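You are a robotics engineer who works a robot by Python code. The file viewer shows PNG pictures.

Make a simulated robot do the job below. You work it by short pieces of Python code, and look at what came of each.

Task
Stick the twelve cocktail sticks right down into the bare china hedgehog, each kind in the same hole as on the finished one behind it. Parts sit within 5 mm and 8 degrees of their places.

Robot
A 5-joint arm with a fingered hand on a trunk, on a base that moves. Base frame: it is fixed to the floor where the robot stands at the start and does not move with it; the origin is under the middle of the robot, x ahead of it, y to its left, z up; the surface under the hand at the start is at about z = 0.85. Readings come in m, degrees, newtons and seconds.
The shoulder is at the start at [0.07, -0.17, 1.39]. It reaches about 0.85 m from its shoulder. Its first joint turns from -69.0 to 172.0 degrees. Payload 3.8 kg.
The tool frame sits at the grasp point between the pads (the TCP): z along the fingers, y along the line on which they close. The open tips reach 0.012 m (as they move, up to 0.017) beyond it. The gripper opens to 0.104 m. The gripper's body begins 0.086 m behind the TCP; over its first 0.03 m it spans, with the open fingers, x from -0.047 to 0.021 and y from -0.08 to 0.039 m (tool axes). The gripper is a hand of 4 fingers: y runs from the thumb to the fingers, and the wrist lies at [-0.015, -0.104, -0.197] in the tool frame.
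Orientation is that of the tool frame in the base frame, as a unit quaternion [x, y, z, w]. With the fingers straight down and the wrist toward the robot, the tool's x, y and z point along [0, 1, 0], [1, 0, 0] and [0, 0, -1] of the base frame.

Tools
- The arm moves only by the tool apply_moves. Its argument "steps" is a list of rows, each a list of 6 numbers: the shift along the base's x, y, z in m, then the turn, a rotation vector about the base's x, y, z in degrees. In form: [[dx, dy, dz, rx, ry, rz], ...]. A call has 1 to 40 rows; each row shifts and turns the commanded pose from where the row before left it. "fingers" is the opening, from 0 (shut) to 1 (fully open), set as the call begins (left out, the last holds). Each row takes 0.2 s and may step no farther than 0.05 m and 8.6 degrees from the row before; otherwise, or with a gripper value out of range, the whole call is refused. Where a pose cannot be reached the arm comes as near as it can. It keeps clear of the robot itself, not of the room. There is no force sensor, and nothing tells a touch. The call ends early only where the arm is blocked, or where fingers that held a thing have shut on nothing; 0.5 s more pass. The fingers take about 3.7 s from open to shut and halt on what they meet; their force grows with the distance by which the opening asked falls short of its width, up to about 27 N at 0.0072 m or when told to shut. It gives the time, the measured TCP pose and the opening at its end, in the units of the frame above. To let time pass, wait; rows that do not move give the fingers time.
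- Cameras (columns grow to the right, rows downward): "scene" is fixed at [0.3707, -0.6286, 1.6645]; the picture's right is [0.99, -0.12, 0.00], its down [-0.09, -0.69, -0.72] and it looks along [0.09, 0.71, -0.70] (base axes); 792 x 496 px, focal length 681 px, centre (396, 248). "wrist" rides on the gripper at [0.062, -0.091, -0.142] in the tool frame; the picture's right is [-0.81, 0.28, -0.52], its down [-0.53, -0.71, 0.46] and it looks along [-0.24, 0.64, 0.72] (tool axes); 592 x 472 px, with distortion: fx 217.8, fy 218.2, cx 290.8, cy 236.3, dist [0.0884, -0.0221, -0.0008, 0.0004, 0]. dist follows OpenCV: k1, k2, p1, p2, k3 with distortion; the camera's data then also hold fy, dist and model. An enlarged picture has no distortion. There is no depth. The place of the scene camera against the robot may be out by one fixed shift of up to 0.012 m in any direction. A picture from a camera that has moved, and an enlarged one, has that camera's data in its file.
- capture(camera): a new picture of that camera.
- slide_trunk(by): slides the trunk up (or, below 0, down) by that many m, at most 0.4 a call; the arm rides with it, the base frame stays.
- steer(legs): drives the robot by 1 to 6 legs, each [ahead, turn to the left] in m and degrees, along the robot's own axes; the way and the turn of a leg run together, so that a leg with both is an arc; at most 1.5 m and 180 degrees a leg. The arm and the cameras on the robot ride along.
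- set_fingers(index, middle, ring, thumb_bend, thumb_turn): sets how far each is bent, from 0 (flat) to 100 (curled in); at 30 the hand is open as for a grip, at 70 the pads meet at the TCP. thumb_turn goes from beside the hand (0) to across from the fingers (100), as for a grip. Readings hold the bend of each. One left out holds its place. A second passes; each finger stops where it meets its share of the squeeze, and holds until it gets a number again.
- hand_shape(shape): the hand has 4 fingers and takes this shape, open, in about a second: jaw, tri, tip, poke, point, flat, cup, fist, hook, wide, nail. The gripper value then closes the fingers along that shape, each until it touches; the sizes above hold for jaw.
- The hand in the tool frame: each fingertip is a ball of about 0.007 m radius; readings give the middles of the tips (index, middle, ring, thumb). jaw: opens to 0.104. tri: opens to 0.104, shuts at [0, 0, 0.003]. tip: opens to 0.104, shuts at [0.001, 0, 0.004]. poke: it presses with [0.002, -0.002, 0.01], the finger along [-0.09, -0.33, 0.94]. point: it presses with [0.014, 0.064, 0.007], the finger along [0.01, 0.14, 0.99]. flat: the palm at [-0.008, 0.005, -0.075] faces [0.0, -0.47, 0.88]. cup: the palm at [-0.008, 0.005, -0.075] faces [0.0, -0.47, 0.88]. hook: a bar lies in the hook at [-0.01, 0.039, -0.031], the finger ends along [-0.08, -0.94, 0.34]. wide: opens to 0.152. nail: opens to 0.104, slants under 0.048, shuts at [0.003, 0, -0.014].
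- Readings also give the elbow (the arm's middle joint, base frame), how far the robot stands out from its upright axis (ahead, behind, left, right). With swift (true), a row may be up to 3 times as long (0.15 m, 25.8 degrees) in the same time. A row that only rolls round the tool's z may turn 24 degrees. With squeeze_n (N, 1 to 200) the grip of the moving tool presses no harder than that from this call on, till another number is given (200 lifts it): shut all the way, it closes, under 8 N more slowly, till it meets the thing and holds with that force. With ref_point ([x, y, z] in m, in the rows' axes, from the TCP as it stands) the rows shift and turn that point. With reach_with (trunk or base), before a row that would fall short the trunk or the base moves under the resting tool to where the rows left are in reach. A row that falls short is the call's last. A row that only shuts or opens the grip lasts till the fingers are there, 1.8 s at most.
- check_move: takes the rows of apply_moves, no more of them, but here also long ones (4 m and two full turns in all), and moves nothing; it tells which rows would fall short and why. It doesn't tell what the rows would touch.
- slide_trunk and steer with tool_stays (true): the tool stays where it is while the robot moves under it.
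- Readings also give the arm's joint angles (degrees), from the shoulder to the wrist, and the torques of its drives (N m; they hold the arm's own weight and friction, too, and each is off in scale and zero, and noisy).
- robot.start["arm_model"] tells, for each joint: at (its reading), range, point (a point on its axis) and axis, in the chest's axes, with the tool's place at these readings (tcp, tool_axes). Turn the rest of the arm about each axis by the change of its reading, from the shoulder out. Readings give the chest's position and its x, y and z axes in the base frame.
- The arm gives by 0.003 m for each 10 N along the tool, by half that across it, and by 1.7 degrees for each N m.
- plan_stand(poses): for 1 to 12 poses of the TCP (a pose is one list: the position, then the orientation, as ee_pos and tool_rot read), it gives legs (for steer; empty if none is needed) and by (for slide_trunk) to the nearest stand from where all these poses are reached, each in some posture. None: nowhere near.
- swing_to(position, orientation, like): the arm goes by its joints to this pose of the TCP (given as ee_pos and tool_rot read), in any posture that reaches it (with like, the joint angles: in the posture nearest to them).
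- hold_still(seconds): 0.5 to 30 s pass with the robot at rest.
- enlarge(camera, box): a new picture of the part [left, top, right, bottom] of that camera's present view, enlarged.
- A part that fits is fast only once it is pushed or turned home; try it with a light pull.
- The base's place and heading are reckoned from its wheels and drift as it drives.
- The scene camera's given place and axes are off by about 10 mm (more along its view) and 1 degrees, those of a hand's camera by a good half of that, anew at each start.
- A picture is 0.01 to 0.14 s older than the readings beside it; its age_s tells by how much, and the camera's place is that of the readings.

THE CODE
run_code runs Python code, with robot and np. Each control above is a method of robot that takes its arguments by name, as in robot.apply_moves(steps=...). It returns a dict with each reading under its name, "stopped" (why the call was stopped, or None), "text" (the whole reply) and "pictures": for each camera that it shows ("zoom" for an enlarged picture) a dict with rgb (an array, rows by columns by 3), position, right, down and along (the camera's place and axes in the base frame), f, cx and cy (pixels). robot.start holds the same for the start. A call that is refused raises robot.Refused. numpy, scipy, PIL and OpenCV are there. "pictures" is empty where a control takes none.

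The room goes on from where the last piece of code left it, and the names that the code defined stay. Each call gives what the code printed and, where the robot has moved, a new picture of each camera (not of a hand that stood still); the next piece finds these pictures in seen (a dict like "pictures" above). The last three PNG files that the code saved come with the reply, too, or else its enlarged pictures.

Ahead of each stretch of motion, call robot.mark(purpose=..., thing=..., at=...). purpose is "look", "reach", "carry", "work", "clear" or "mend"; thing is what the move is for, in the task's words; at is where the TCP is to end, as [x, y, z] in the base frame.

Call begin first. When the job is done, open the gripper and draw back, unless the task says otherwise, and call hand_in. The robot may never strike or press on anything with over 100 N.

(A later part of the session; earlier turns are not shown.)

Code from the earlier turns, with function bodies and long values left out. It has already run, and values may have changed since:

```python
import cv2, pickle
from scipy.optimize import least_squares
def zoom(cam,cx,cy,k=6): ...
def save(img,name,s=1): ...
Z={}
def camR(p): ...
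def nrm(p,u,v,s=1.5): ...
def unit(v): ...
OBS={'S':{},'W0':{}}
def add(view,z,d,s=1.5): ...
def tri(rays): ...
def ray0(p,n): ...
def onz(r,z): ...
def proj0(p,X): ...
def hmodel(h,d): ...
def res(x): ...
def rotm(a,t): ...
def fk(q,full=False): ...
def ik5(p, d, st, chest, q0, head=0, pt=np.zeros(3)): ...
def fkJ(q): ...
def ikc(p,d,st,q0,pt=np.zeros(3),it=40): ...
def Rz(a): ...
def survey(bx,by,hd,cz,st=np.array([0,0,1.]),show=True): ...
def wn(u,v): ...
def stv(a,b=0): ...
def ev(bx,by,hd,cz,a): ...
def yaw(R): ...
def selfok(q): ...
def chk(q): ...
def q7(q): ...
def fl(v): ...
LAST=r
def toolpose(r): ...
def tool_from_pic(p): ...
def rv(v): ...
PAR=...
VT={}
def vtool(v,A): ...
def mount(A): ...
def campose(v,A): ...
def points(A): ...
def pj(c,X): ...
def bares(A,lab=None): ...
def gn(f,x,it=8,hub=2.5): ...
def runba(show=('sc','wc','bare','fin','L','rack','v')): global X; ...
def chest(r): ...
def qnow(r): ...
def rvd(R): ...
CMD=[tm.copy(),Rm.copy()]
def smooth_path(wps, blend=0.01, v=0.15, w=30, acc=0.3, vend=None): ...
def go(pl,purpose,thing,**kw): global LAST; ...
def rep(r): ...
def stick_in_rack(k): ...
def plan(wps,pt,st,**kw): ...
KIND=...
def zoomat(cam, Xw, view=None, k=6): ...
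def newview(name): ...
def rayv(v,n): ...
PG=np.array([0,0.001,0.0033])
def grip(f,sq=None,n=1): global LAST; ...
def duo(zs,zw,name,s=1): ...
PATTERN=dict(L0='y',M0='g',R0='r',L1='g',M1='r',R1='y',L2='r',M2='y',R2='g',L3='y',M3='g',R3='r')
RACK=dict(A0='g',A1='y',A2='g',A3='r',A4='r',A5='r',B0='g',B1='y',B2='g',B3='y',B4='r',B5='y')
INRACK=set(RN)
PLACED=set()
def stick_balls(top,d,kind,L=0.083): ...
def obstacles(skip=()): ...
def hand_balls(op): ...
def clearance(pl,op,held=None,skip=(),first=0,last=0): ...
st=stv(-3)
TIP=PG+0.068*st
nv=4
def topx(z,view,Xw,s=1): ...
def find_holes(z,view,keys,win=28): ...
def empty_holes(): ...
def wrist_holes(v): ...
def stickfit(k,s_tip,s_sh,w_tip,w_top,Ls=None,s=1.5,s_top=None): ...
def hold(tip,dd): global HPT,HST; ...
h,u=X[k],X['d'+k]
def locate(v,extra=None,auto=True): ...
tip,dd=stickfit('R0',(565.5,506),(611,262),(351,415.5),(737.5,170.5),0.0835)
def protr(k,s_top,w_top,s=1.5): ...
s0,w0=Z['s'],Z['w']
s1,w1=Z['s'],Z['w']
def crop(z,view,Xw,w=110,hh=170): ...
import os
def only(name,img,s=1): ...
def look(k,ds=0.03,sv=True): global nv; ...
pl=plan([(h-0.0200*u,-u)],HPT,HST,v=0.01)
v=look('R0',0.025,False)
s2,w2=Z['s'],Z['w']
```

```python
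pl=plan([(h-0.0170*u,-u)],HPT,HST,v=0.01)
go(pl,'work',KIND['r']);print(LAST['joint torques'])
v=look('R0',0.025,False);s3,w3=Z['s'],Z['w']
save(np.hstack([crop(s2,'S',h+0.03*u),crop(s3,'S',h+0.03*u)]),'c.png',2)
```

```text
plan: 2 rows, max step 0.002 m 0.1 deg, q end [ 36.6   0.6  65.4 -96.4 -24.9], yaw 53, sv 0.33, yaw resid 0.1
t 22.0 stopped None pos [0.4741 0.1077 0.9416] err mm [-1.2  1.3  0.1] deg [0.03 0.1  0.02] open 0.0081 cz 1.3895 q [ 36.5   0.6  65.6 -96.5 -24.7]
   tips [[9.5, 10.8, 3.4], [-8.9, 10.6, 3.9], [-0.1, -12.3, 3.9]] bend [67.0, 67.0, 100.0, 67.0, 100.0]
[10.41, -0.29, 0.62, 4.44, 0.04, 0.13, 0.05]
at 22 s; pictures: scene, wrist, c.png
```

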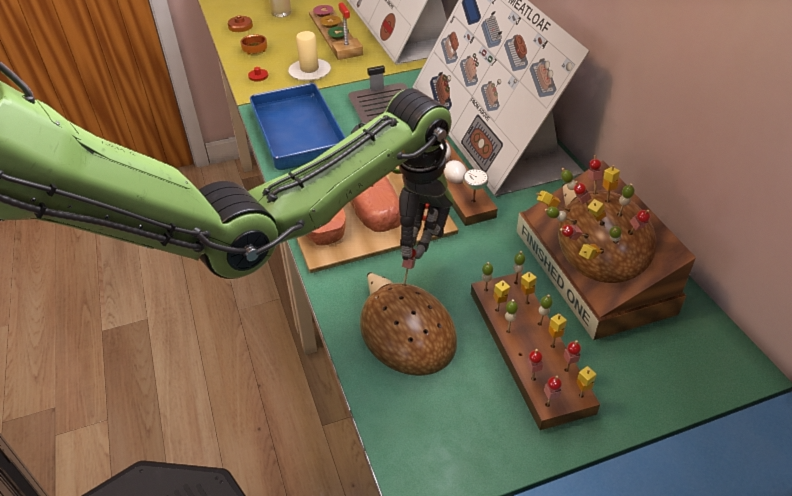

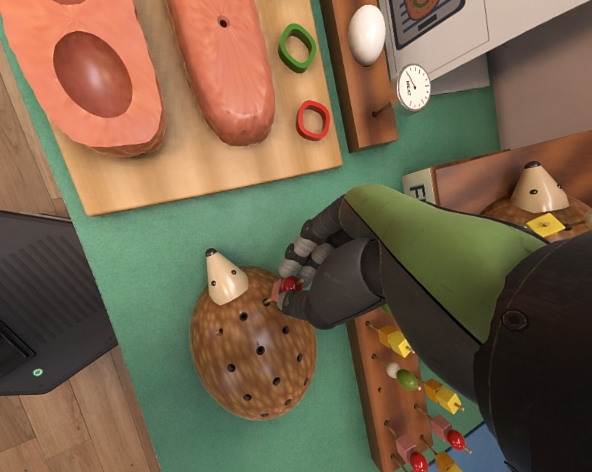

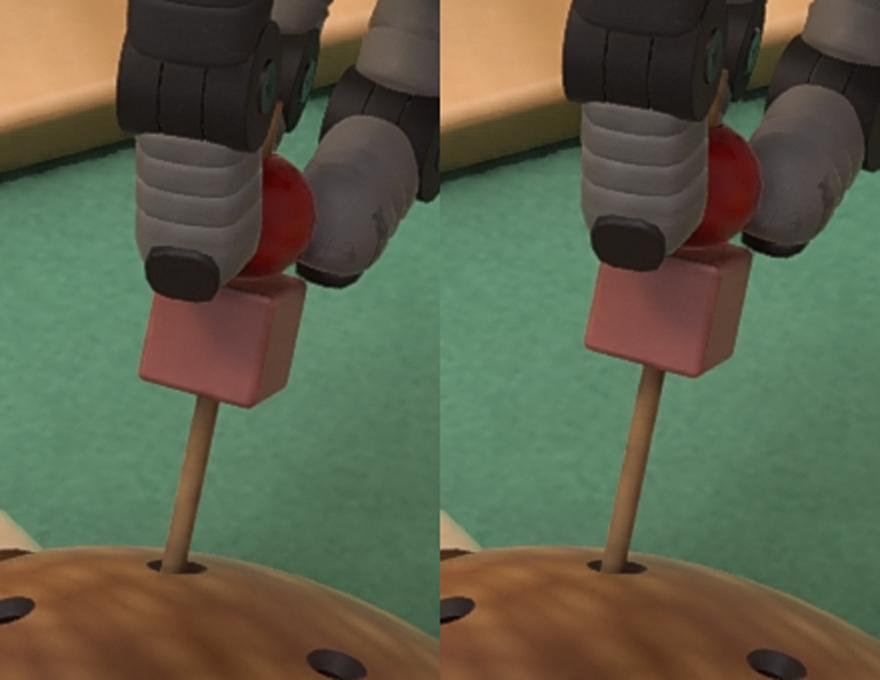

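```python
def rect(z,n0,f=1300,m=150):
    # resample an enlarged picture about a normalized point
    a=z['f']/f;M=np.array([[a,0,z['cx']+z['f']*n0[0]-0.5-a*(m-0.5)],[0,a,z['cy']+z['f']*n0[1]-0.5-a*(m-0.5)]])
    return cv2.warpAffine(z['rgb'],M,(2*m,2*m),flags=cv2.INTER_CUBIC|cv2.WARP_INVERSE_MAP)
def shift(za,zb,n0,m=16,f=1300,sr=12):
    A=rect(za,n0,f*3,m*3).astype(np.float32);B=rect(zb,n0,f*3,(m+sr)*3).astype(np.float32)
    r=cv2.matchTemplate(B,A,cv2.TM_CCOEFF_NORMED);_,mx,_,(x,y)=cv2.minMaxLoc(r)
    if 0<x<r.shape[1]-1 and 0<y<r.shape[0]-1:
        dx=0.5*(r[y,x-1]-r[y,x+1])/(r[y,x-1]-2*r[y,x]+r[y,x+1]);dy=0.5*(r[y-1,x]-r[y+1,x])/(r[y-1,x]-2*r[y,x]+r[y+1,x])
    else: dx=dy=0
    return ((np.array([x+dx,y+dy])-sr*3)/3).round(2)
for nm,p in (('top',(637,226)),('cube',(362,392)),('thumb',(492,414)),('index',(445,150)),('hole',(127,541))):
    print(nm,[shift(w0,w_,nrm(w0,*p),sr=16).tolist() for w_ in (w1,w2,w3)])
for nm,p in (('cube',(600,380)),('thumb',(560,190)),('holeM1',(537,630))):
    print(nm,[shift(s0,s_,nrm(s0,*p),m=25,f=4088,sr=20).tolist() for s_ in (s1,s2,s3)])
print(shift(Z['bare'],s3,OBS['S']['M1'],m=25,f=4088))
```

```text
top [[1.2400000095367432, -0.17000000178813934], [-0.18000000715255737, 2.0299999713897705], [-0.33000001311302185, 1.75]]
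cube [[-1.5199999809265137, -1.2999999523162842], [-5.949999809265137, -3.9700000286102295], [-0.9599999785423279, -6.239999771118164]]
thumb [[1.2899999618530273, 0.009999999776482582], [1.2599999904632568, -0.0], [1.2200000286102295, -0.11999999731779099]]
index [[-2.9600000381469727, -1.2899999618530273], [-3.059999942779541, -0.8600000143051147], [-3.0899999141693115, -0.8799999952316284]]
hole [[-3.049999952316284, -1.7799999713897705], [-2.440000057220459, -2.6700000762939453], [-10.359999656677246, 2.5799999237060547]]
cube [[0.09000000357627869, 0.1899999976158142], [-0.8700000047683716, -0.6899999976158142], [2.059999942779541, -15.90999984741211]]
thumb [[1.059999942779541, 2.130000114440918], [1.5499999523162842, -0.009999999776482582], [10.079999923706055, -14.760000228881836]]
holeM1 [[-0.0, 0.0], [0.0, 0.009999999776482582], [0.0, 0.009999999776482582]]
[-0.19  0.07]
at 22 s; pictures: none, as the robot has not moved
```

```python
pl=plan([(h+0.002*u,-u)],HPT,HST,v=0.03);go(pl,'work',KIND['r'])
v=look('R0',0.025,False);s4=Z['s']
pl=plan([(h-0.020*u,-u,0.025),(h-0.028*u,-u,0.01)],HPT,HST,blend=0.002,v=0.025);go(pl,'work',KIND['r']);print(LAST['joint torques'])
v=look('R0',0.025,False);s5,w5=Z['s'],Z['w']
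print('hog',shift(s0,s5,OBS['S']['M1'],m=25,f=4088),'cube',shift(s0,s5,nrm(s0,600,380),m=25,f=4088,sr=20))
save(np.hstack([crop(s_,'S',h+0.03*u) for s_ in (s0,s4,s5)]),'c.png',2)
```

```text
plan: 4 rows, max step 0.005 m 0.2 deg, q end [ 39.    0.2  64.2 -97.8 -25.2], yaw 54, sv 0.33, yaw resid 0.0
t 23.3 stopped None pos [0.4792 0.1147 0.9577] err mm [-1.2 -1.   0.5] deg [ 0.18 -0.06 -0.32] open 0.0081 cz 1.3895 q [ 38.6   0.1  65.1 -98.1 -24.9]
   tips [[9.5, 10.8, 3.4], [-8.9, 10.6, 3.9], [-0.1, -12.3, 3.9]] bend [67.0, 67.0, 100.0, 67.0, 100.0]
plan: 9 rows, max step 0.005 m 0.2 deg, q end [ 35.2   1.   66.  -95.5 -24.6], yaw 53, sv 0.33, yaw resid -0.0
t 25.4 stopped None pos [0.472  0.1051 0.9372] err mm [-0.3  4.1  4.9] deg [ 0.24 -0.12  0.27] open 0.0086 cz 1.3901 q [ 35.5   0.7  66.4 -95.9 -24.8]
   tips [[9.5, 10.8, 3.4], [-8.9, 10.6, 3.9], [1.6, -13.3, 3.7]] bend [67.0, 67.0, 100.0, 67.0, 100.0]
[5.65, 1.56, 0.04, 1.23, 0.03, -1.01, -0.13]
hog [0.02 0.  ] cube [-3.89 -0.2 ]
at 25 s; pictures: scene, wrist, c.png
```

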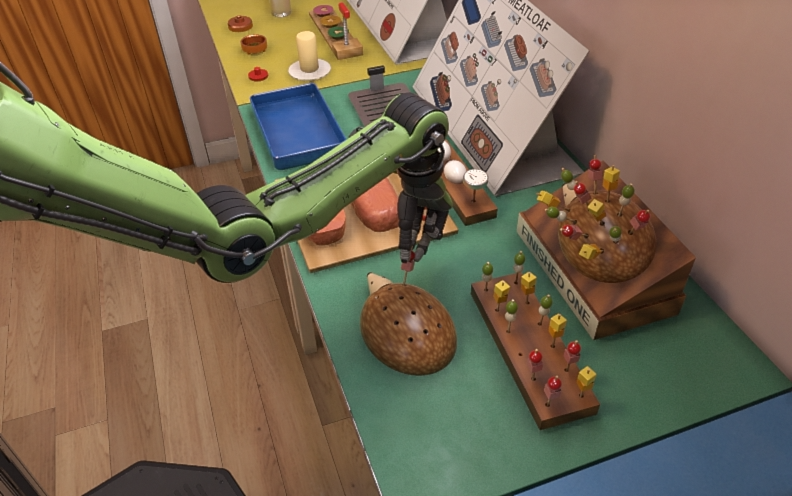

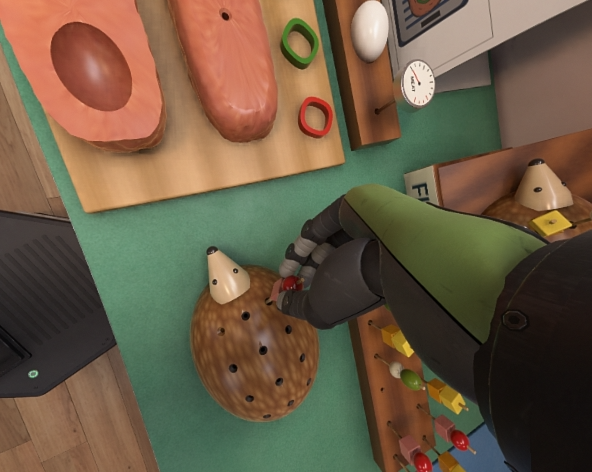

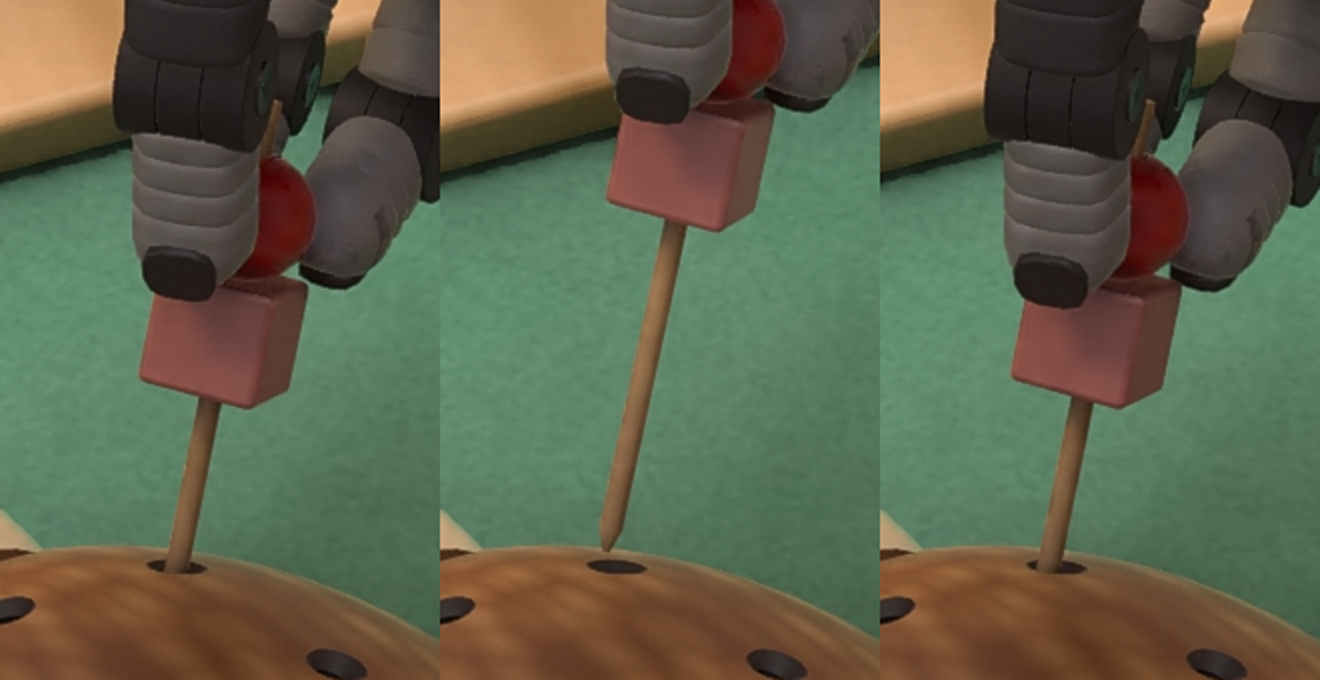

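```python
pl=plan([(h-0.0190*u,-u)],HPT,HST,v=0.012);go(pl,'work',KIND['r']);print(LAST['joint torques'])
v=look('R0',0.025,False);s6,w6=Z['s'],Z['w']
print('hog',shift(s0,s6,OBS['S']['M1'],m=25,f=4088),'cube',shift(s0,s6,nrm(s0,600,380),m=25,f=4088,sr=20),'thumb',shift(s5,s6,nrm(s0,560,190),m=25,f=4088,sr=20))
```

```text
plan: 4 rows, max step 0.002 m 0.1 deg, q end [ 36.1   0.8  65.7 -96.1 -24.6], yaw 53, sv 0.34, yaw resid -0.2
t 26.4 stopped None pos [0.473  0.1053 0.9409] err mm [-1.8 -0.1  1.1] deg [-0.03  0.2   0.08] open 0.0081 cz 1.3892 q [ 36.2   0.7  65.7 -96.4 -24.7]
   tips [[9.5, 10.8, 3.4], [-8.9, 10.6, 3.9], [1.6, -13.3, 3.7]] bend [67.0, 67.0, 100.0, 67.0, 100.0]
[10.8, 0.22, 0.1, 4.01, 0.0, 0.15, 0.05]
hog [-0.    0.01] cube [ 0.27 -7.01] thumb [  6.87 -10.08]
at 26 s; pictures: scene, wrist, 206_zoom.png, 207_zoom.png
```

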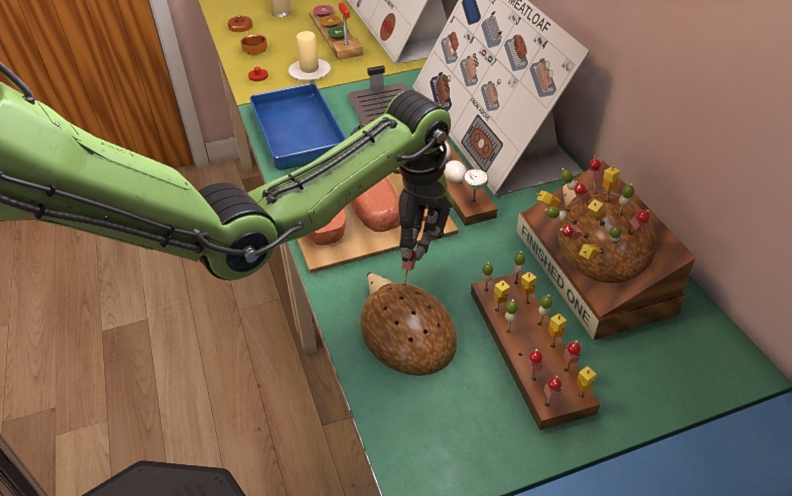

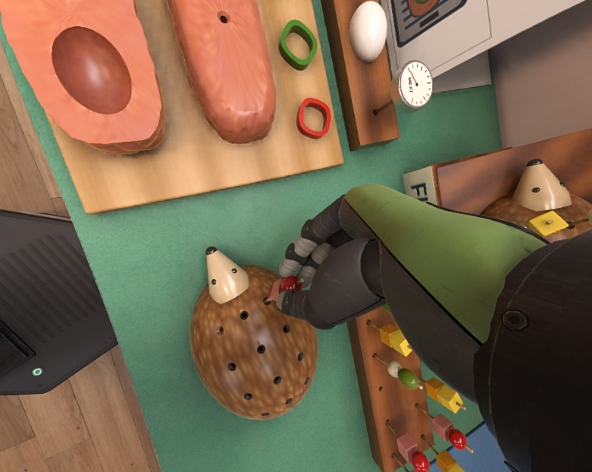

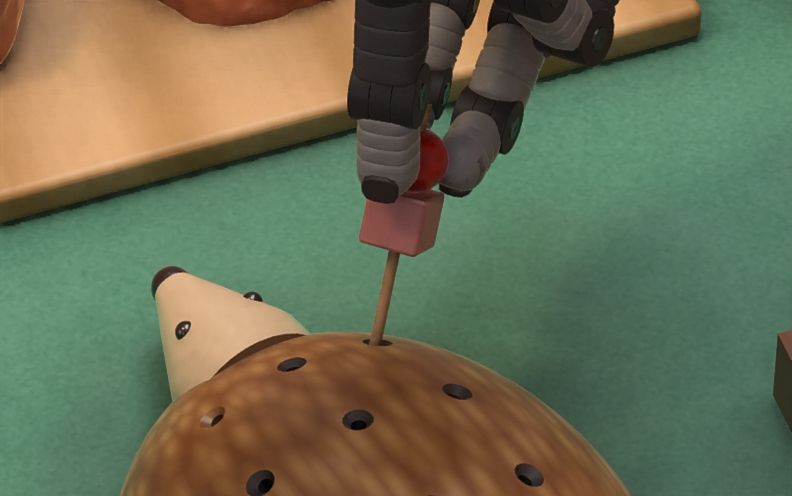

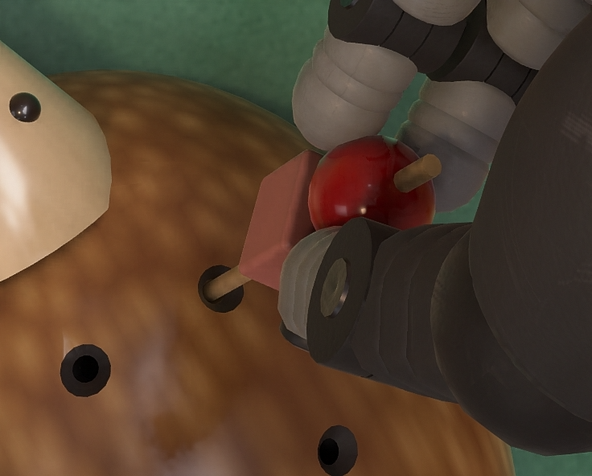

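```python
pl=plan([(h-0.0240*u,-u)],HPT,HST,v=0.012);go(pl,'work',KIND['r'])
robot.mark(purpose='clear',thing=KIND['r'],at=fl(CMD[0]))
r=grip(0.25);PLACED.add('R0')
v=look('R0',0.025,False);duo(Z['s'],Z['w'],'a.png')
for k in sorted(INRACK):
    g,d=stick_in_rack(k);c,Rc=chest(LAST)
    for a in (-3,-10):
        ps=[]
        for up in (0.05,0):
            q,e,R,sv=ikc(Rc.T@(g-up*d-c),Rc.T@d,stv(a),[20,15,70,-60,20],PG);R=Rc@R;ps.append((g-up*d-R@PG,R))
        print(k,RACK[k],a,q.round(),round(yaw(R)),round(sv,2),end=' ');clearance(dict(poses=ps),0.026,skip=[k])
print({k:X['g'+k] for k in ('L0','L1','L2','L3')})
```

```text
plan: 3 rows, max step 0.002 m 0.0 deg, q end [ 35.6   0.8  66.  -96.  -24.8], yaw 53, sv 0.34, yaw resid 0.2
t 27.2 stopped None pos [0.4737 0.1048 0.9371] err mm [0.3 1.9 1.4] deg [0.07 0.12 0.21] open 0.0081 cz 1.3894 q [ 35.9   0.7  65.8 -96.1 -24.7]
   tips [[9.5, 10.8, 3.4], [-8.9, 10.6, 3.9], [1.6, -13.3, 3.7]] bend [67.0, 67.0, 100.0, 67.0, 100.0]
t 28.5 stopped None pos [0.4729 0.1032 0.9367] err mm [-0.5  0.3  1. ] deg [0.   0.26 0.19] open 0.0265 cz 1.3893 q [ 35.7   0.7  65.8 -96.  -24.7]
   tips [[7.9, 19.7, 3.2], [-8.7, 19.4, 3.3], [0.5, -21.6, 3.0]] bend [60.0, 60.0, 96.0, 60.0, 100.0]
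A0 g -3 [ 23.  11.  76. -58.  19.] 12 0.54 clear mm [('hand-B0', 7.6, 0), ('hand-A1', 13.9, 0), ('hand-B1', 16.4, 0), ('hand-dome', 61.6, 0)]
A0 g -10 [ 19.  11.  79. -50.  18.] 15 0.6 clear mm [('hand-B0', 11.2, 0), ('hand-A1', 14.0, 0), ('hand-B1', 19.6, 0), ('hand-dome', 59.1, 0)]
A1 y -3 [ 26.  15.  74. -65.  25.] 4 0.53 clear mm [('hand-B1', -6.4, 0), ('hand-A2', 11.0, 0), ('hand-B2', 19.6, 0), ('hand-dome', 65.2, 0)]
A1 y -10 [ 21.  15.  78. -57.  23.] 8 0.6 clear mm [('hand-B1', -2.0, 0), ('hand-A2', 10.9, 0), ('hand-dome', 63.8, 0)]
A2 g -3 [ 23.  18.  75. -65.  22.] 6 0.53 clear mm [('hand-B2', 3.1, 0), ('hand-A1', 16.8, 0), ('hand-B1', 18.0, 0), ('hand-B3', 18.9, 0), ('hand-dome', 71.7, 0)]
A2 g -10 [ 19.  18.  79. -57.  21.] 10 0.6 clear mm [('hand-B2', 5.3, 0), ('hand-A1', 15.3, 0), ('hand-B1', 17.7, 0), ('hand-dome', 70.8, 0)]
A4 r -3 [ 17.  27.  79. -62.  40.] -9 0.48 clear mm [('hand-B4', 6.9, 0), ('hand-A5', 13.2, 0), ('hand-B5', 17.7, 0), ('hand-dome', 110.2, 0)]
A4 r -10 [ 11.  28.  82. -52.  37.] -1 0.51 clear mm [('hand-B4', 10.7, 0), ('hand-A5', 17.1, 0), ('hand-dome', 109.2, 0)]
A5 r -3 [ 22.  29.  71. -69.  48.] -23 0.46 clear mm [('hand-B5', -4.0, 0), ('hand-A4', 20.0, 0), ('hand-dome', 144.1, 0)]
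A5 r -10 [ 16.  31.  77. -60.  45.] -14 0.51 clear mm [('hand-B5', -3.4, 0), ('hand-dome', 142.4, 0)]
B0 g -3 [ 39.  10.  52. -55.   9.] 17 0.39 clear mm [('hand-finL1', -6.9, 0), ('hand-finL2', 4.9, 0), ('hand-A0', 11.3, 0), ('hand-B1', 18.2, 0), ('hand-dome', 109.9, 0)]
B0 g -10 [ 33.  11.  59. -49.  10.] 18 0.48 clear mm [('hand-finL1', -3.5, 0), ('hand-finL2', 7.8, 0), ('hand-A0', 8.1, 0), ('hand-B1', 16.8, 0), ('hand-dome', 104.7, 0)]
B1 y -3 [ 31.  14.  62. -53.  14.] 13 0.48 clear mm [('hand-A1', -1.8, 0), ('hand-finL2', 2.0, 0), ('hand-finL3', 19.6, 0), ('hand-B0', 19.8, 0), ('hand-dome', 101.3, 0)]
B1 y -10 [ 27.  15.  66. -46.  14.] 15 0.56 clear mm [('hand-A1', -5.3, 0), ('hand-finL2', 5.6, 0), ('hand-B0', 18.9, 0), ('hand-dome', 94.5, 0)]
B2 g -3 [ 35.  18.  57. -59.  28.] -3 0.42 clear mm [('hand-finL3', 8.5, 0), ('hand-A2', 9.1, 0), ('hand-B3', 11.1, 0), ('hand-dome', 115.9, 0)]
B2 g -10 [ 29.  19.  63. -52.  26.] 2 0.51 clear mm [('hand-A2', 5.4, 0), ('hand-finL3', 8.2, 0), ('hand-B3', 12.0, 0), ('hand-dome', 111.6, 0)]
B3 y -3 [ 33.  21.  58. -58.  24.] -1 0.43 clear mm [('hand-B4', 19.7, 0), ('hand-dome', 127.1, 0)]
B3 y -10 [ 27.  22.  64. -51.  23.] 3 0.51 clear mm [('hand-dome', 122.2, 0)]
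B4 r -3 [ 33.  25.  56. -60.  35.] -13 0.4 clear mm [('hand-A4', 15.2, 0), ('hand-B5', 15.8, 0), ('hand-dome', 149.1, 0)]
B4 r -10 [ 27.  25.  63. -53.  34.] -7 0.48 clear mm [('hand-A4', 10.7, 0), ('hand-B5', 17.3, 0), ('hand-dome', 143.8, 0)]
B5 y -3 [ 28.  29.  60. -58.  46.] -21 0.44 clear mm [('hand-A5', 8.0, 0), ('hand-dome', 168.2, 0)]
B5 y -10 [ 21.  30.  65. -49.  43.] -13 0.49 clear mm [('hand-A5', 2.1, 0), ('hand-dome', 150.4, 0)]
{'L0': array([0.6767, 0.1452, 0.997 ]), 'L1': array([0.6755, 0.0984, 1.0037]), 'L2': array([0.6843, 0.0529, 1.0036]), 'L3': array([0.7031, 0.01  , 0.9967])}
at 29 s; pictures: scene, wrist, a.png
```

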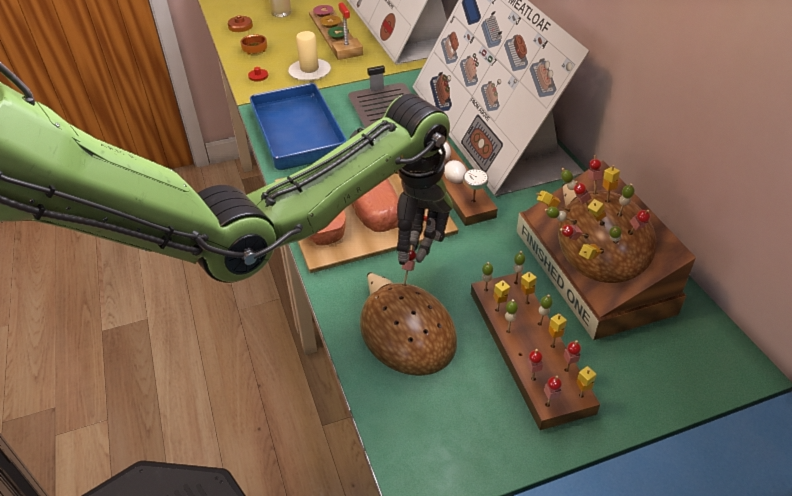

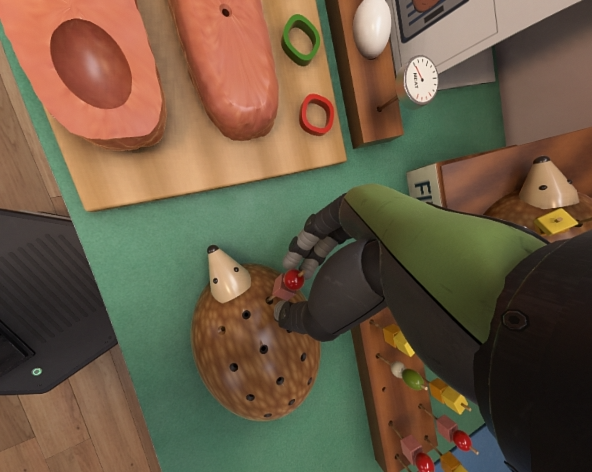

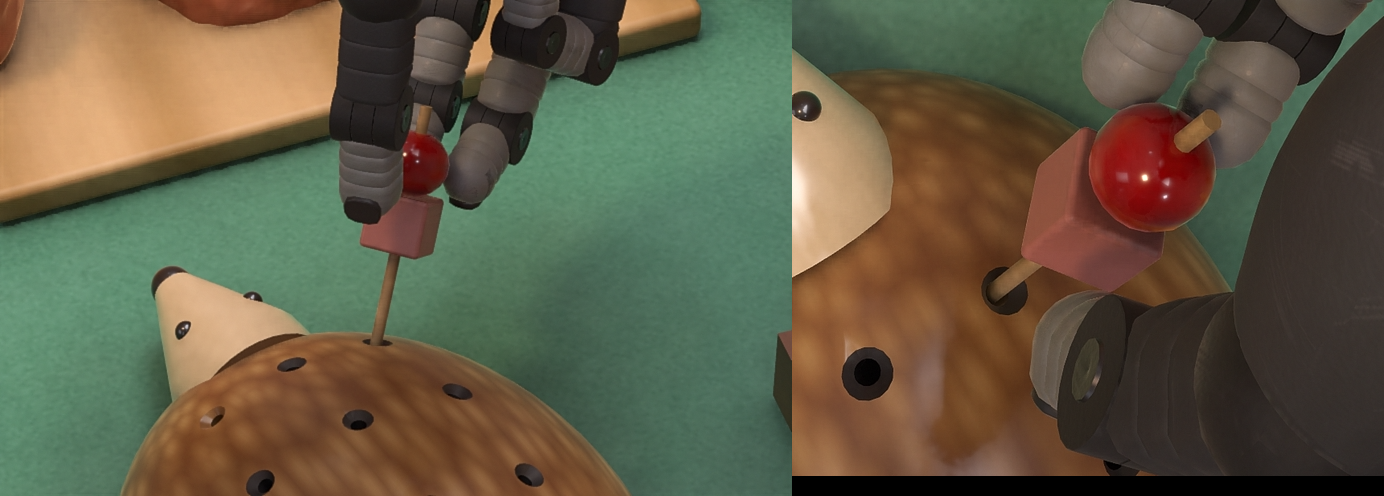

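```python
OFF=np.array([0.0002,0.0005,0.0008])
def retreat(k,dist=0.03):
    u=X['d'+k];lean=unit(np.array([0,0,-1.])+u*u[2]);p=CMD[0]+CMD[1]@PG;d=CMD[1]@HST
    pl=plan([(p+0.004*u+0.0015*lean,d,0.03),(p+dist*u+0.003*lean,d)],PG,HST,blend=0.003,v=0.07)
    clearance(pl,0.0265,skip=[k]);go(pl,'clear',KIND[PATTERN[k]])
def plan_pick(s,a,b=0,via=None,up=0.06,pg=None,op=0.0265,dcz=0,blend=None):
    global st,TIP,GP
    st=stv(a,b);GP=PG if pg is None else np.array(pg);TIP=GP+0.0685*st+[-0.0003,-0.001,0]
    g,d=stick_in_rack(s);g=g-OFF;p0=CMD[0]+CMD[1]@GP;d0=CMD[1]@st
    pre=g-up*d
    mid=(p0+pre)/2;mid[2]=max(p0[2],pre[2],0.995)+0.012
    wps=[(mid,unit(d0+d)),(pre,d),(g,d,0.05)] if via is None else [(np.array(p),unit(d0*(1-f)+d*f)) for p,f in via]+[(g,d,0.05)]
    pl=plan(wps,GP,st,blend=blend or [0.05]*(len(wps)-2)+[(0.035,0.028)],v=0.14,w=28,dcz=dcz)
    clearance(pl,op,skip=[s]);return pl
def hand_look(name='a.png',s=1):
    global nv
    nv+=1;v=newview('W%d'%nv);c=CMD[0]+CMD[1]@np.array([0,0,0.015])
    Z['s']=zoomat('scene',c);Z['w']=zoomat('wrist',c,v,6);Z['v']=v
    im=np.hstack([Z['s']['rgb'][48:448,146:646],Z['w']['rgb'][38:438,76:516]])
    if name: save(im,name,s)
    return im
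retreat('R0')
pl=plan_pick('A0',-6)
go(pl,'reach',KIND['g'])
i1=hand_look(None)
grip(0,8);i2=hand_look(None);save(np.vstack([i1,i2]),'a.png')
```

```text
plan: 4 rows, max step 0.011 m 0.5 deg, q end [ 39.9  -0.1  63.  -97.5 -25.4], yaw 55, sv 0.37, yaw resid 0.1
clear mm [('hand-dome', 38.7, 0)]
t 29.8 stopped None pos [0.4815 0.1208 0.9585] err mm [-1.2  1.  -0.4] deg [0.12 0.2  0.  ] open 0.0265 cz 1.3893 q [ 39.9  -0.1  63.  -97.6 -25.3]
   tips [[7.9, 19.7, 3.2], [-8.7, 19.4, 3.3], [0.5, -21.6, 3.0]] bend [60.0, 60.0, 95.0, 60.0, 100.0]
plan: 16 rows, max step 0.016 m 6.9 deg, q end [ 21.3  11.1  77.6 -54.8  18.5], yaw 13, sv 0.38, yaw resid 0.0
clear mm [('hand-B0', 8.9, 15), ('hand-R0', 12.5, 0), ('hand-A1', 13.3, 15), ('hand-B1', 17.2, 15), ('hand-dome', 60.0, 15)]
t 33.4 stopped None pos [0.5839 0.0649 0.9264] err mm [-0.9 -0.8 -0.6] deg [-0.05  0.27 -0.02] open 0.0265 cz 1.3893 q [ 21.3  11.1  77.6 -55.1  18.5]
   tips [[7.9, 19.7, 3.2], [-8.7, 19.4, 3.3], [0.5, -21.6, 3.0]] bend [60.0, 60.0, 95.0, 60.0, 100.0]
t 34.9 stopped None pos [0.584  0.0651 0.9264] err mm [-0.8 -0.6 -0.6] deg [-0.05  0.27 -0.02] open 0.0097 cz 1.3893 q [ 21.4  11.1  77.6 -55.1  18.5]
   tips [[9.6, 12.7, 3.9], [-7.6, 9.9, 3.6], [1.2, -11.6, 2.7]] bend [65.0, 68.0, 98.0, 66.0, 100.0]
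at 35 s; pictures: scene, wrist, a.png
```

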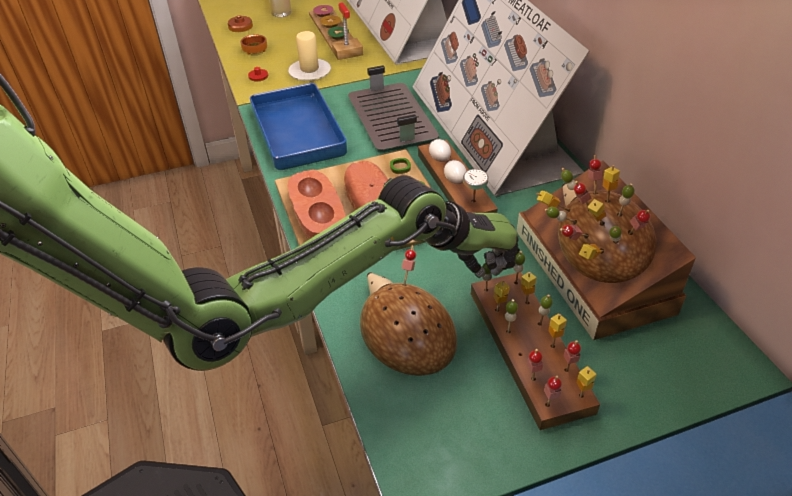

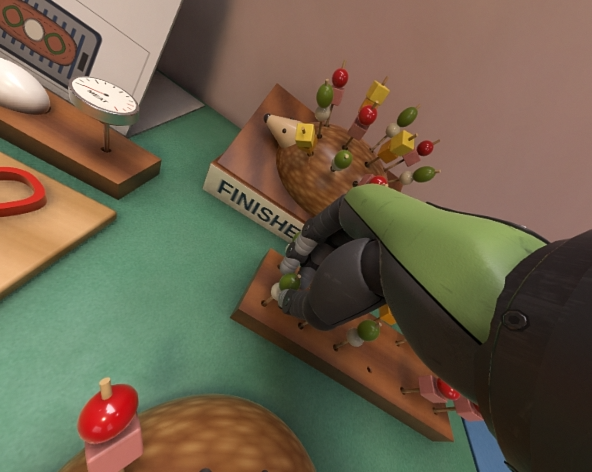

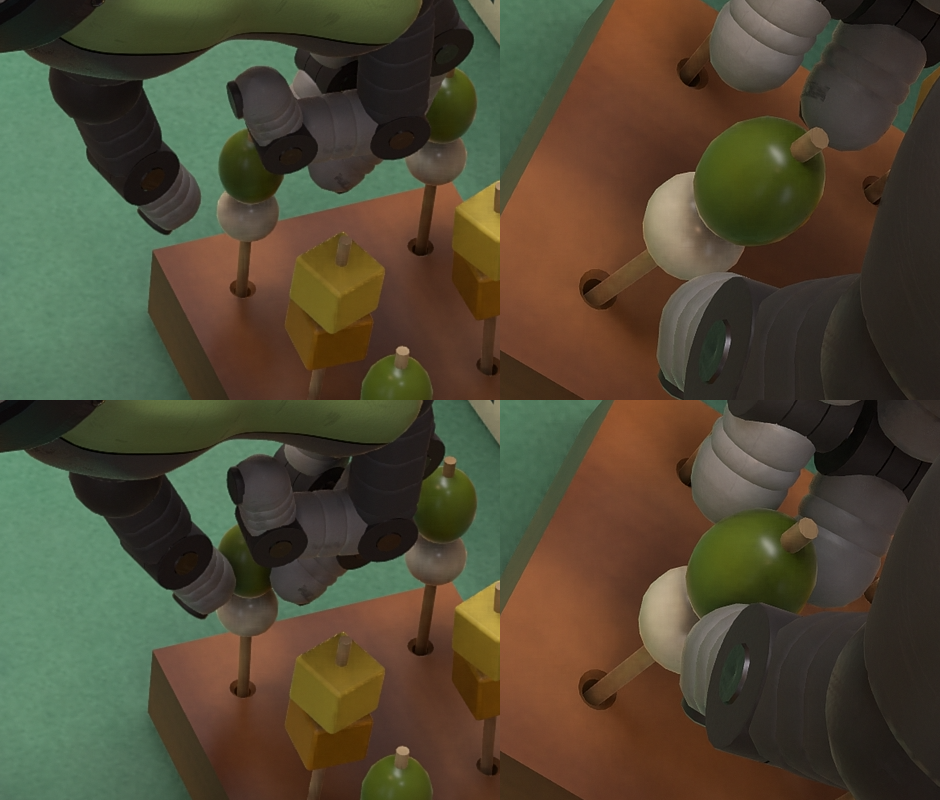

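```python
def plan_carry(s,k,via,lift=0.045,out=0.04,gap=0.008,dcz=0,fr=None,blend=None):
    INRACK.discard(s)
    tip0=CMD[0]+CMD[1]@TIP;d0=CMD[1]@st;h,u=X[k]-OFF,X['d'+k]
    up=unit(-d0+[0,0,0.6]);n=len(via);fr=fr or [(i+1)/(n+1) for i in range(n)]
    wps=[(tip0+lift*up,d0,0.05)]+[(np.array(p),unit(d0*(1-f)-u*f)) for p,f in zip(via,fr)]+[(h+out*u,-u),(h+gap*u,-u,0.05)]
    pl=plan(wps,TIP,st,blend=blend or [(lift-0.026,0.03)]+[0.05]*n+[(0.03,out-gap-0.008)],v=0.13,w=25,dcz=dcz)
    clearance(pl,0.01,(GP-0.0147*st,st,RACK[s]),last=2);return pl
def look(k,ds=0.03,sv=True):
    global nv
    nv+=1;v=newview('W%d'%nv);c=X[k]+ds*X['d'+k]
    zs=zoomat('scene',c);zw=zoomat('wrist',c,v,6);Z['v']=v
    Z['s']=dict(zs,rgb=zs['rgb'][38:458,206:586],cx=zs['cx']-206,cy=zs['cy']-38)
    Z['w']=dict(zw,rgb=zw['rgb'][78:398,136:566],cx=zw['cx']-136,cy=zw['cy']-78)
    if sv is True: save(Z['s']['rgb'],'s.png',2);save(Z['w']['rgb'],'w.png',2)
    elif sv: duo(Z['s'],Z['w'],'a.png',sv)
    return v
pl=plan_carry('A0','M0',[(0.52,0.045,0.95)])
go(pl,'carry',KIND['g']);v=look('M0',0.04);locate(v)
```

```text
plan: 16 rows, max step 0.023 m 8.2 deg, q end [ 11.5  -2.4 108.6 -86.9 -37.5], yaw 61, sv 0.37, yaw resid 0.0
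clear mm [('hand-A1', 14.4, 0), ('hand-B0', 15.3, 0), ('stick-R0', 16.2, 12), ('stick-dome', 24.3, 13), ('hand-dome', 66.7, 0)]
t 38.6 stopped None pos [0.4242 0.0997 0.9762] err mm [-1.3  0.   2. ] deg [ 0.23 -0.02 -0.15] open 0.0086 cz 1.3893 q [ 11.2  -2.5 109.1 -86.9 -37.5]
   tips [[7.9, 14.0, 4.3], [-8.9, 9.5, 3.9], [1.2, -11.6, 2.7]] bend [65.0, 68.0, 100.0, 67.0, 100.0]
locate ['M0', 'L1', 'M1', 'M2', 'L2', 'L3'] [0.7 0.2 0.4 0.7 0.  0.6] rms 0.41
at 39 s; pictures: scene, wrist, s.png, w.png
```

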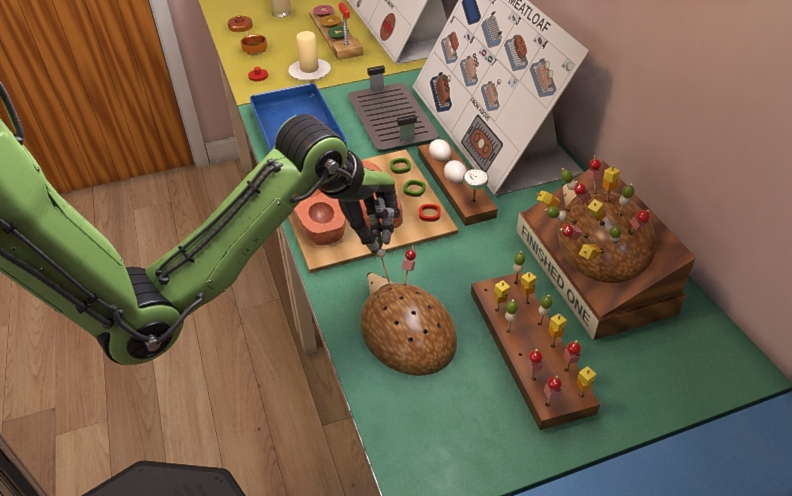

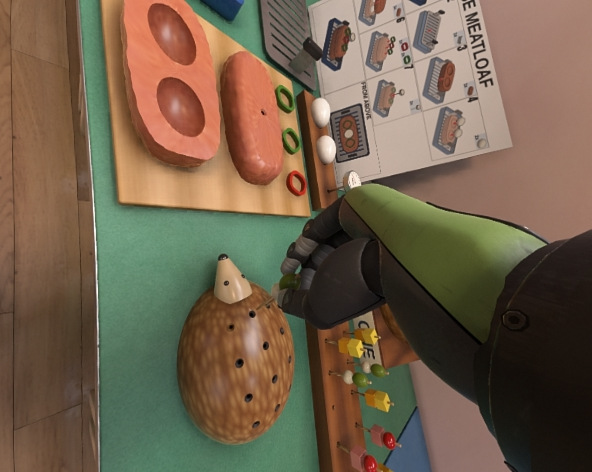

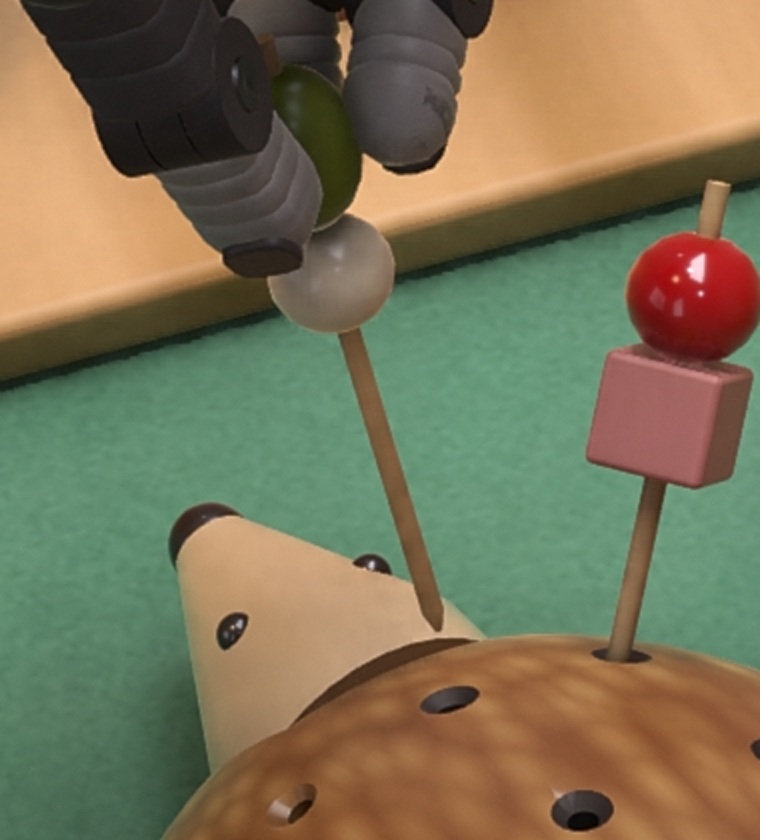

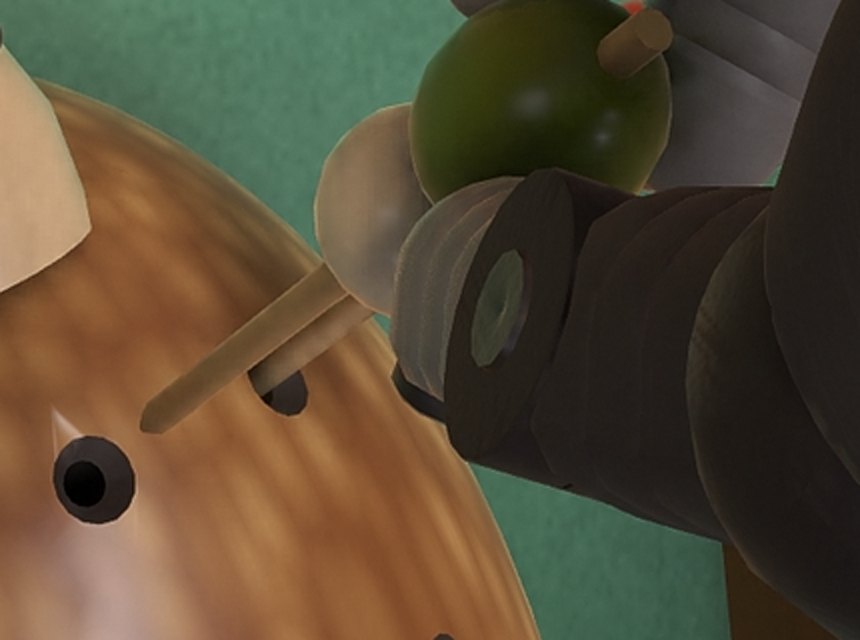

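```python
def insert(k,s_tip,s_sh,w_tip,w_top,s_top=None,depth=0.0235,maxlat=0.006,maxang=8):
    tip,dd=stickfit(k,s_tip,s_sh,w_tip,w_top,0.0835,2,s_top);hold(tip,dd)
    h,u=X[k],X['d'+k];w=tip-h;gap=w@u
    assert np.linalg.norm(w-gap*u)<maxlat and gap>0.003 and np.degrees(np.arccos(-dd@u))<maxang
    pl=plan([(h+min(0.003,gap/2)*u,-u,0.02),(h-depth*u,-u,0.025)],HPT,HST,blend=0.002,v=0.025,w=12)
    clearance(pl,0.0265,skip=[k])
    go(pl,'work',KIND[PATTERN[k]]);print('torques',LAST['joint torques'])
    look(k,0.032,1.25)
insert('M0',(438,630),(349,338),(145,428),(652,30))
```

```text
res [-0.4 -0.6 -1.  -0.1  0.9 -0.4  0.1  0.5] len 0.0836 gap 0.0092 lat mm [ 0.54  1.46 -0.46] angle 2.13
in tool tip [ 0.0004 -0.0053  0.0717] dir [-0.0336 -0.0926  0.9951] item [0.0028 0.0011 0.0032] true-cmd [0.08 0.33 2.27] [ 0.17 -0.11  0.05]
plan: 8 rows, max step 0.005 m 1.6 deg, q end [  9.4  -0.2 105.  -80.8 -31.8], yaw 56, sv 0.35, yaw resid -0.0
clear mm [('hand-R0', 3.5, 7), ('hand-dome', 35.9, 7)]
t 40.7 stopped None pos [0.4291 0.0889 0.9465] err mm [-3.2  2.4  1.6] deg [0.13 0.22 0.07] open 0.0085 cz 1.3909 q [  9.5  -0.5 105.3 -81.3 -31.8]
   tips [[7.9, 14.0, 4.3], [-8.9, 9.5, 3.9], [-0.2, -12.6, 3.1]] bend [65.0, 68.0, 100.0, 67.0, 100.0]
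torques [4.16, 0.61, 0.26, 3.79, -0.02, 0.5, 0.03]
at 41 s; pictures: scene, wrist, a.png
```

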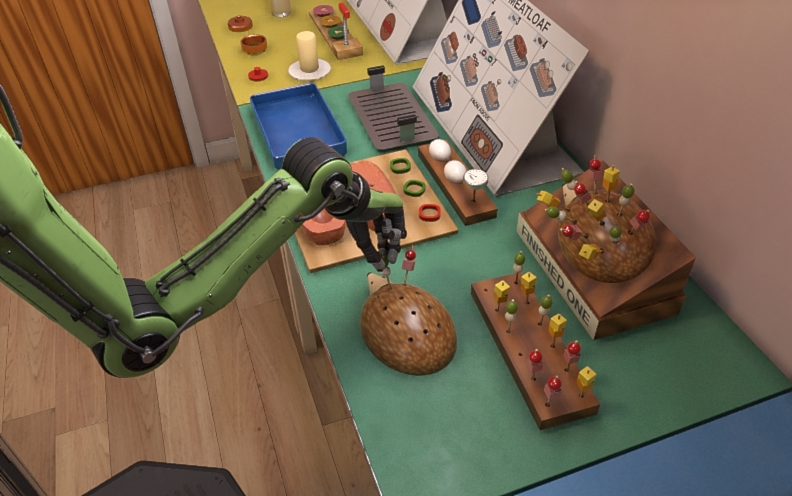

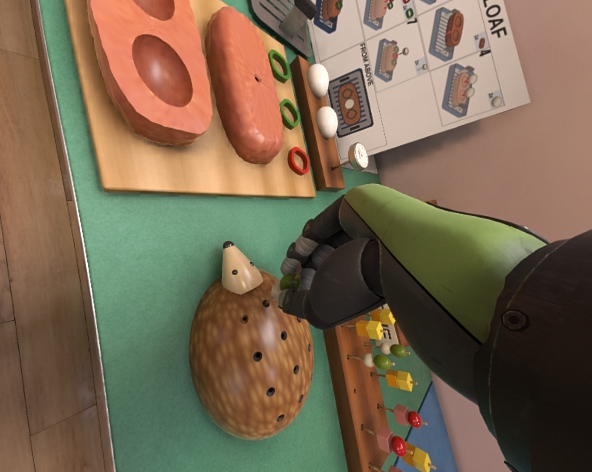

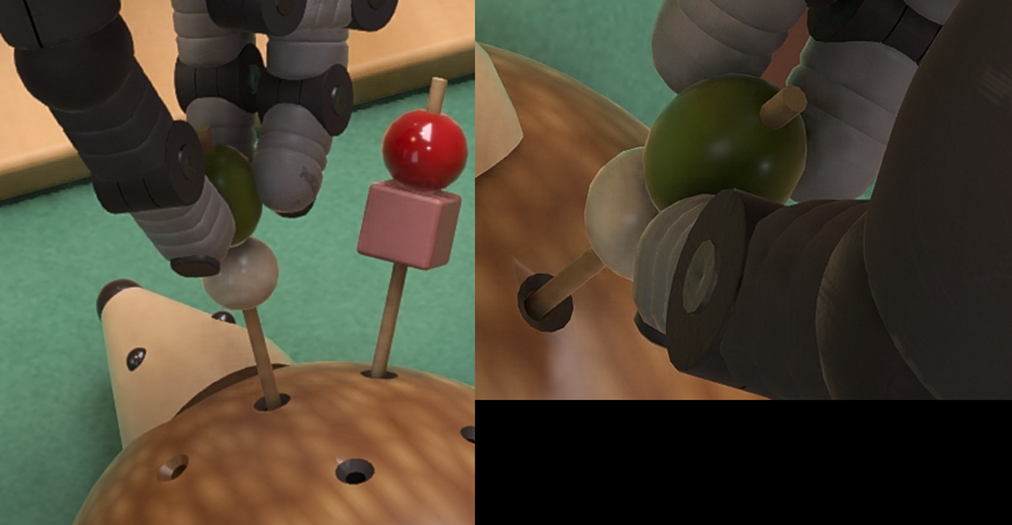

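```python
def protr(k,s_top,w_top,s=1.25):
    w_top=(w_top[0]-380*s,w_top[1])
    rw=rayv(Z['v'],nrm(Z['w'],*w_top,s))
    p,e=tri([rayv('S',nrm(Z['s'],*s_top,s)) if s_top else (X[k],X['d'+k]),rw]);w=p-X[k];u=X['d'+k]
    print('out %.4f'%(w@u),'lat',((w-(w@u)*u)*1e3).round(1),'miss',round(e[0]*2e3,2));return w@u
def release(k,f=0.25,dist=0.03):
    robot.mark(purpose='clear',thing=KIND[PATTERN[k]],at=fl(CMD[0]+dist*X['d'+k]))
    grip(f);PLACED.add(k);retreat(k,dist)
locate(Z['v']);o=protr('M0',(201,129),(793,101));assert o<0.063
release('M0')
def options(s,k,As=(-3,),Bs=(-8,0,8)):
    g,d=stick_in_rack(s);c,Rc=chest(LAST)
    for a in As:
      for b in Bs:
        st_=stv(a,b);ps=[]
        for up in (0.04,0):
            q,e,R,sv=ikc(Rc.T@(g-up*d-c),Rc.T@d,st_,[20,15,70,-60,20],PG);R=Rc@R;ps.append((g-up*d-R@PG,R))
        print(s,'a',a,'b',b,q.round(),'yaw',round(yaw(R)),round(sv,2),end=' ');clearance(dict(poses=ps),0.0265,skip=[s])
        ps=[];u=X['d'+k]
        for out in (0.10,0.047):
            q,e,R,sv=ikc(Rc.T@(X[k]+out*u-c),-Rc.T@u,st_,[0,12,100,-60,20],PG);R=Rc@R;ps.append((X[k]+out*u-R@PG,R))
            print('    ',k,q.round(),'yaw',round(yaw(R)),round(sv,2),'' if e<1e-3 else 'MISS',end='')
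        print(end=' ');clearance(dict(poses=ps),0.0265)
options('B3','L0');options('B5','R1')
v=look('M0',0.03,1.25)
```

```text
locate ['L1', 'M1', 'M2', 'L2'] [ 1.2  1.   0.9 -0.4 -0.   0.6] rms 0.64
out 0.0619 lat [-0.4  0.7 -0.3] miss 0.03
t 42.0 stopped None pos [0.4305 0.0865 0.945 ] err mm [-1.8 -0.   0.1] deg [0.09 0.11 0.08] open 0.0269 cz 1.3906 q [  9.3  -0.4 105.1 -80.9 -31.8]
   tips [[8.1, 19.9, 3.9], [-8.5, 20.3, 3.7], [0.5, -20.6, 3.6]] bend [60.0, 60.0, 96.0, 60.0, 100.0]
plan: 4 rows, max step 0.011 m 1.1 deg, q end [ 11.9  -2.1 107.4 -87.  -34.8], yaw 59, sv 0.40, yaw resid 0.0
clear mm [('hand-R0', 4.5, 0), ('hand-dome', 36.9, 0)]
t 43.3 stopped None pos [0.4244 0.0997 0.9724] err mm [-2.3  0.2  0.9] deg [-0.13 -0.    0.18] open 0.027 cz 1.3906 q [ 11.9  -2.3 107.7 -87.3 -35. ]
   tips [[8.1, 19.9, 3.9], [-8.5, 20.3, 3.7], [0.5, -20.6, 3.6]] bend [60.0, 60.0, 95.0, 60.0, 100.0]
B3 a -3 b -8 [ 31.  21.  60. -58.  37.] yaw -11 0.44 clear mm [('hand-B4', 11.5, 0), ('hand-dome', 126.0, 0)]
     L0 [-16.  -6. 127. -53. -33.] yaw 54 0.28      L0 [-14.  -1. 116. -43. -26.] yaw 52 0.34  clear mm [('hand-M0', 4.3, 0), ('hand-dome', 40.1, 0)]
B3 a -3 b 0 [ 33.  21.  58. -58.  24.] yaw -1 0.43 clear mm [('hand-B4', 19.7, 0), ('hand-dome', 126.9, 0)]
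     L0 [-15.  -8. 127. -55. -49.] yaw 65 0.26      L0 [-14.  -2. 116. -44. -41.] yaw 62 0.32  clear mm [('hand-M0', 7.4, 0), ('hand-dome', 39.8, 0)]
B3 a -3 b 8 [ 33.  20.  58. -57.  11.] yaw 11 0.43 clear mm [('hand-B2', 18.0, 0), ('hand-dome', 128.0, 0)]
     L0 [-16. -10. 127. -53. -63.] yaw 73 0.26      L0 [-15.  -4. 116. -43. -55.] yaw 71 0.33  clear mm [('hand-M0', 10.7, 0), ('hand-dome', 39.6, 0)]
B5 a -3 b -8 [ 26.  29.  62. -57.  60.] yaw -31 0.44 clear mm [('hand-A5', 10.2, 0), ('hand-dome', 167.4, 0)]
     R1 [  37.    7.   76. -100.   12.] yaw 14 0.48      R1 [ 30.   7.  78. -96.  13.] yaw 13 0.5  clear mm [('hand-dome', 39.3, 0)]
B5 a -3 b 0 [ 28.  29.  60. -57.  46.] yaw -21 0.43 clear mm [('hand-A5', 7.9, 0), ('hand-dome', 168.2, 0)]
     R1 [  38.    6.   74. -100.   -1.] yaw 26 0.48      R1 [ 31.   6.  76. -95.   0.] yaw 25 0.5  clear mm [('hand-dome', 40.7, 0)]
B5 a -3 b 8 [ 28.  28.  59. -56.  32.] yaw -9 0.44 clear mm [('hand-A5', 5.0, 0), ('hand-dome', 157.3, 0)]
     R1 [ 38.   5.  74. -99. -14.] yaw 38 0.49      R1 [ 31.   5.  76. -95. -13.] yaw 37 0.51  clear mm [('hand-R0', 18.8, 0), ('hand-dome', 40.2, 0)]
at 43 s; pictures: scene, wrist, a.png
```

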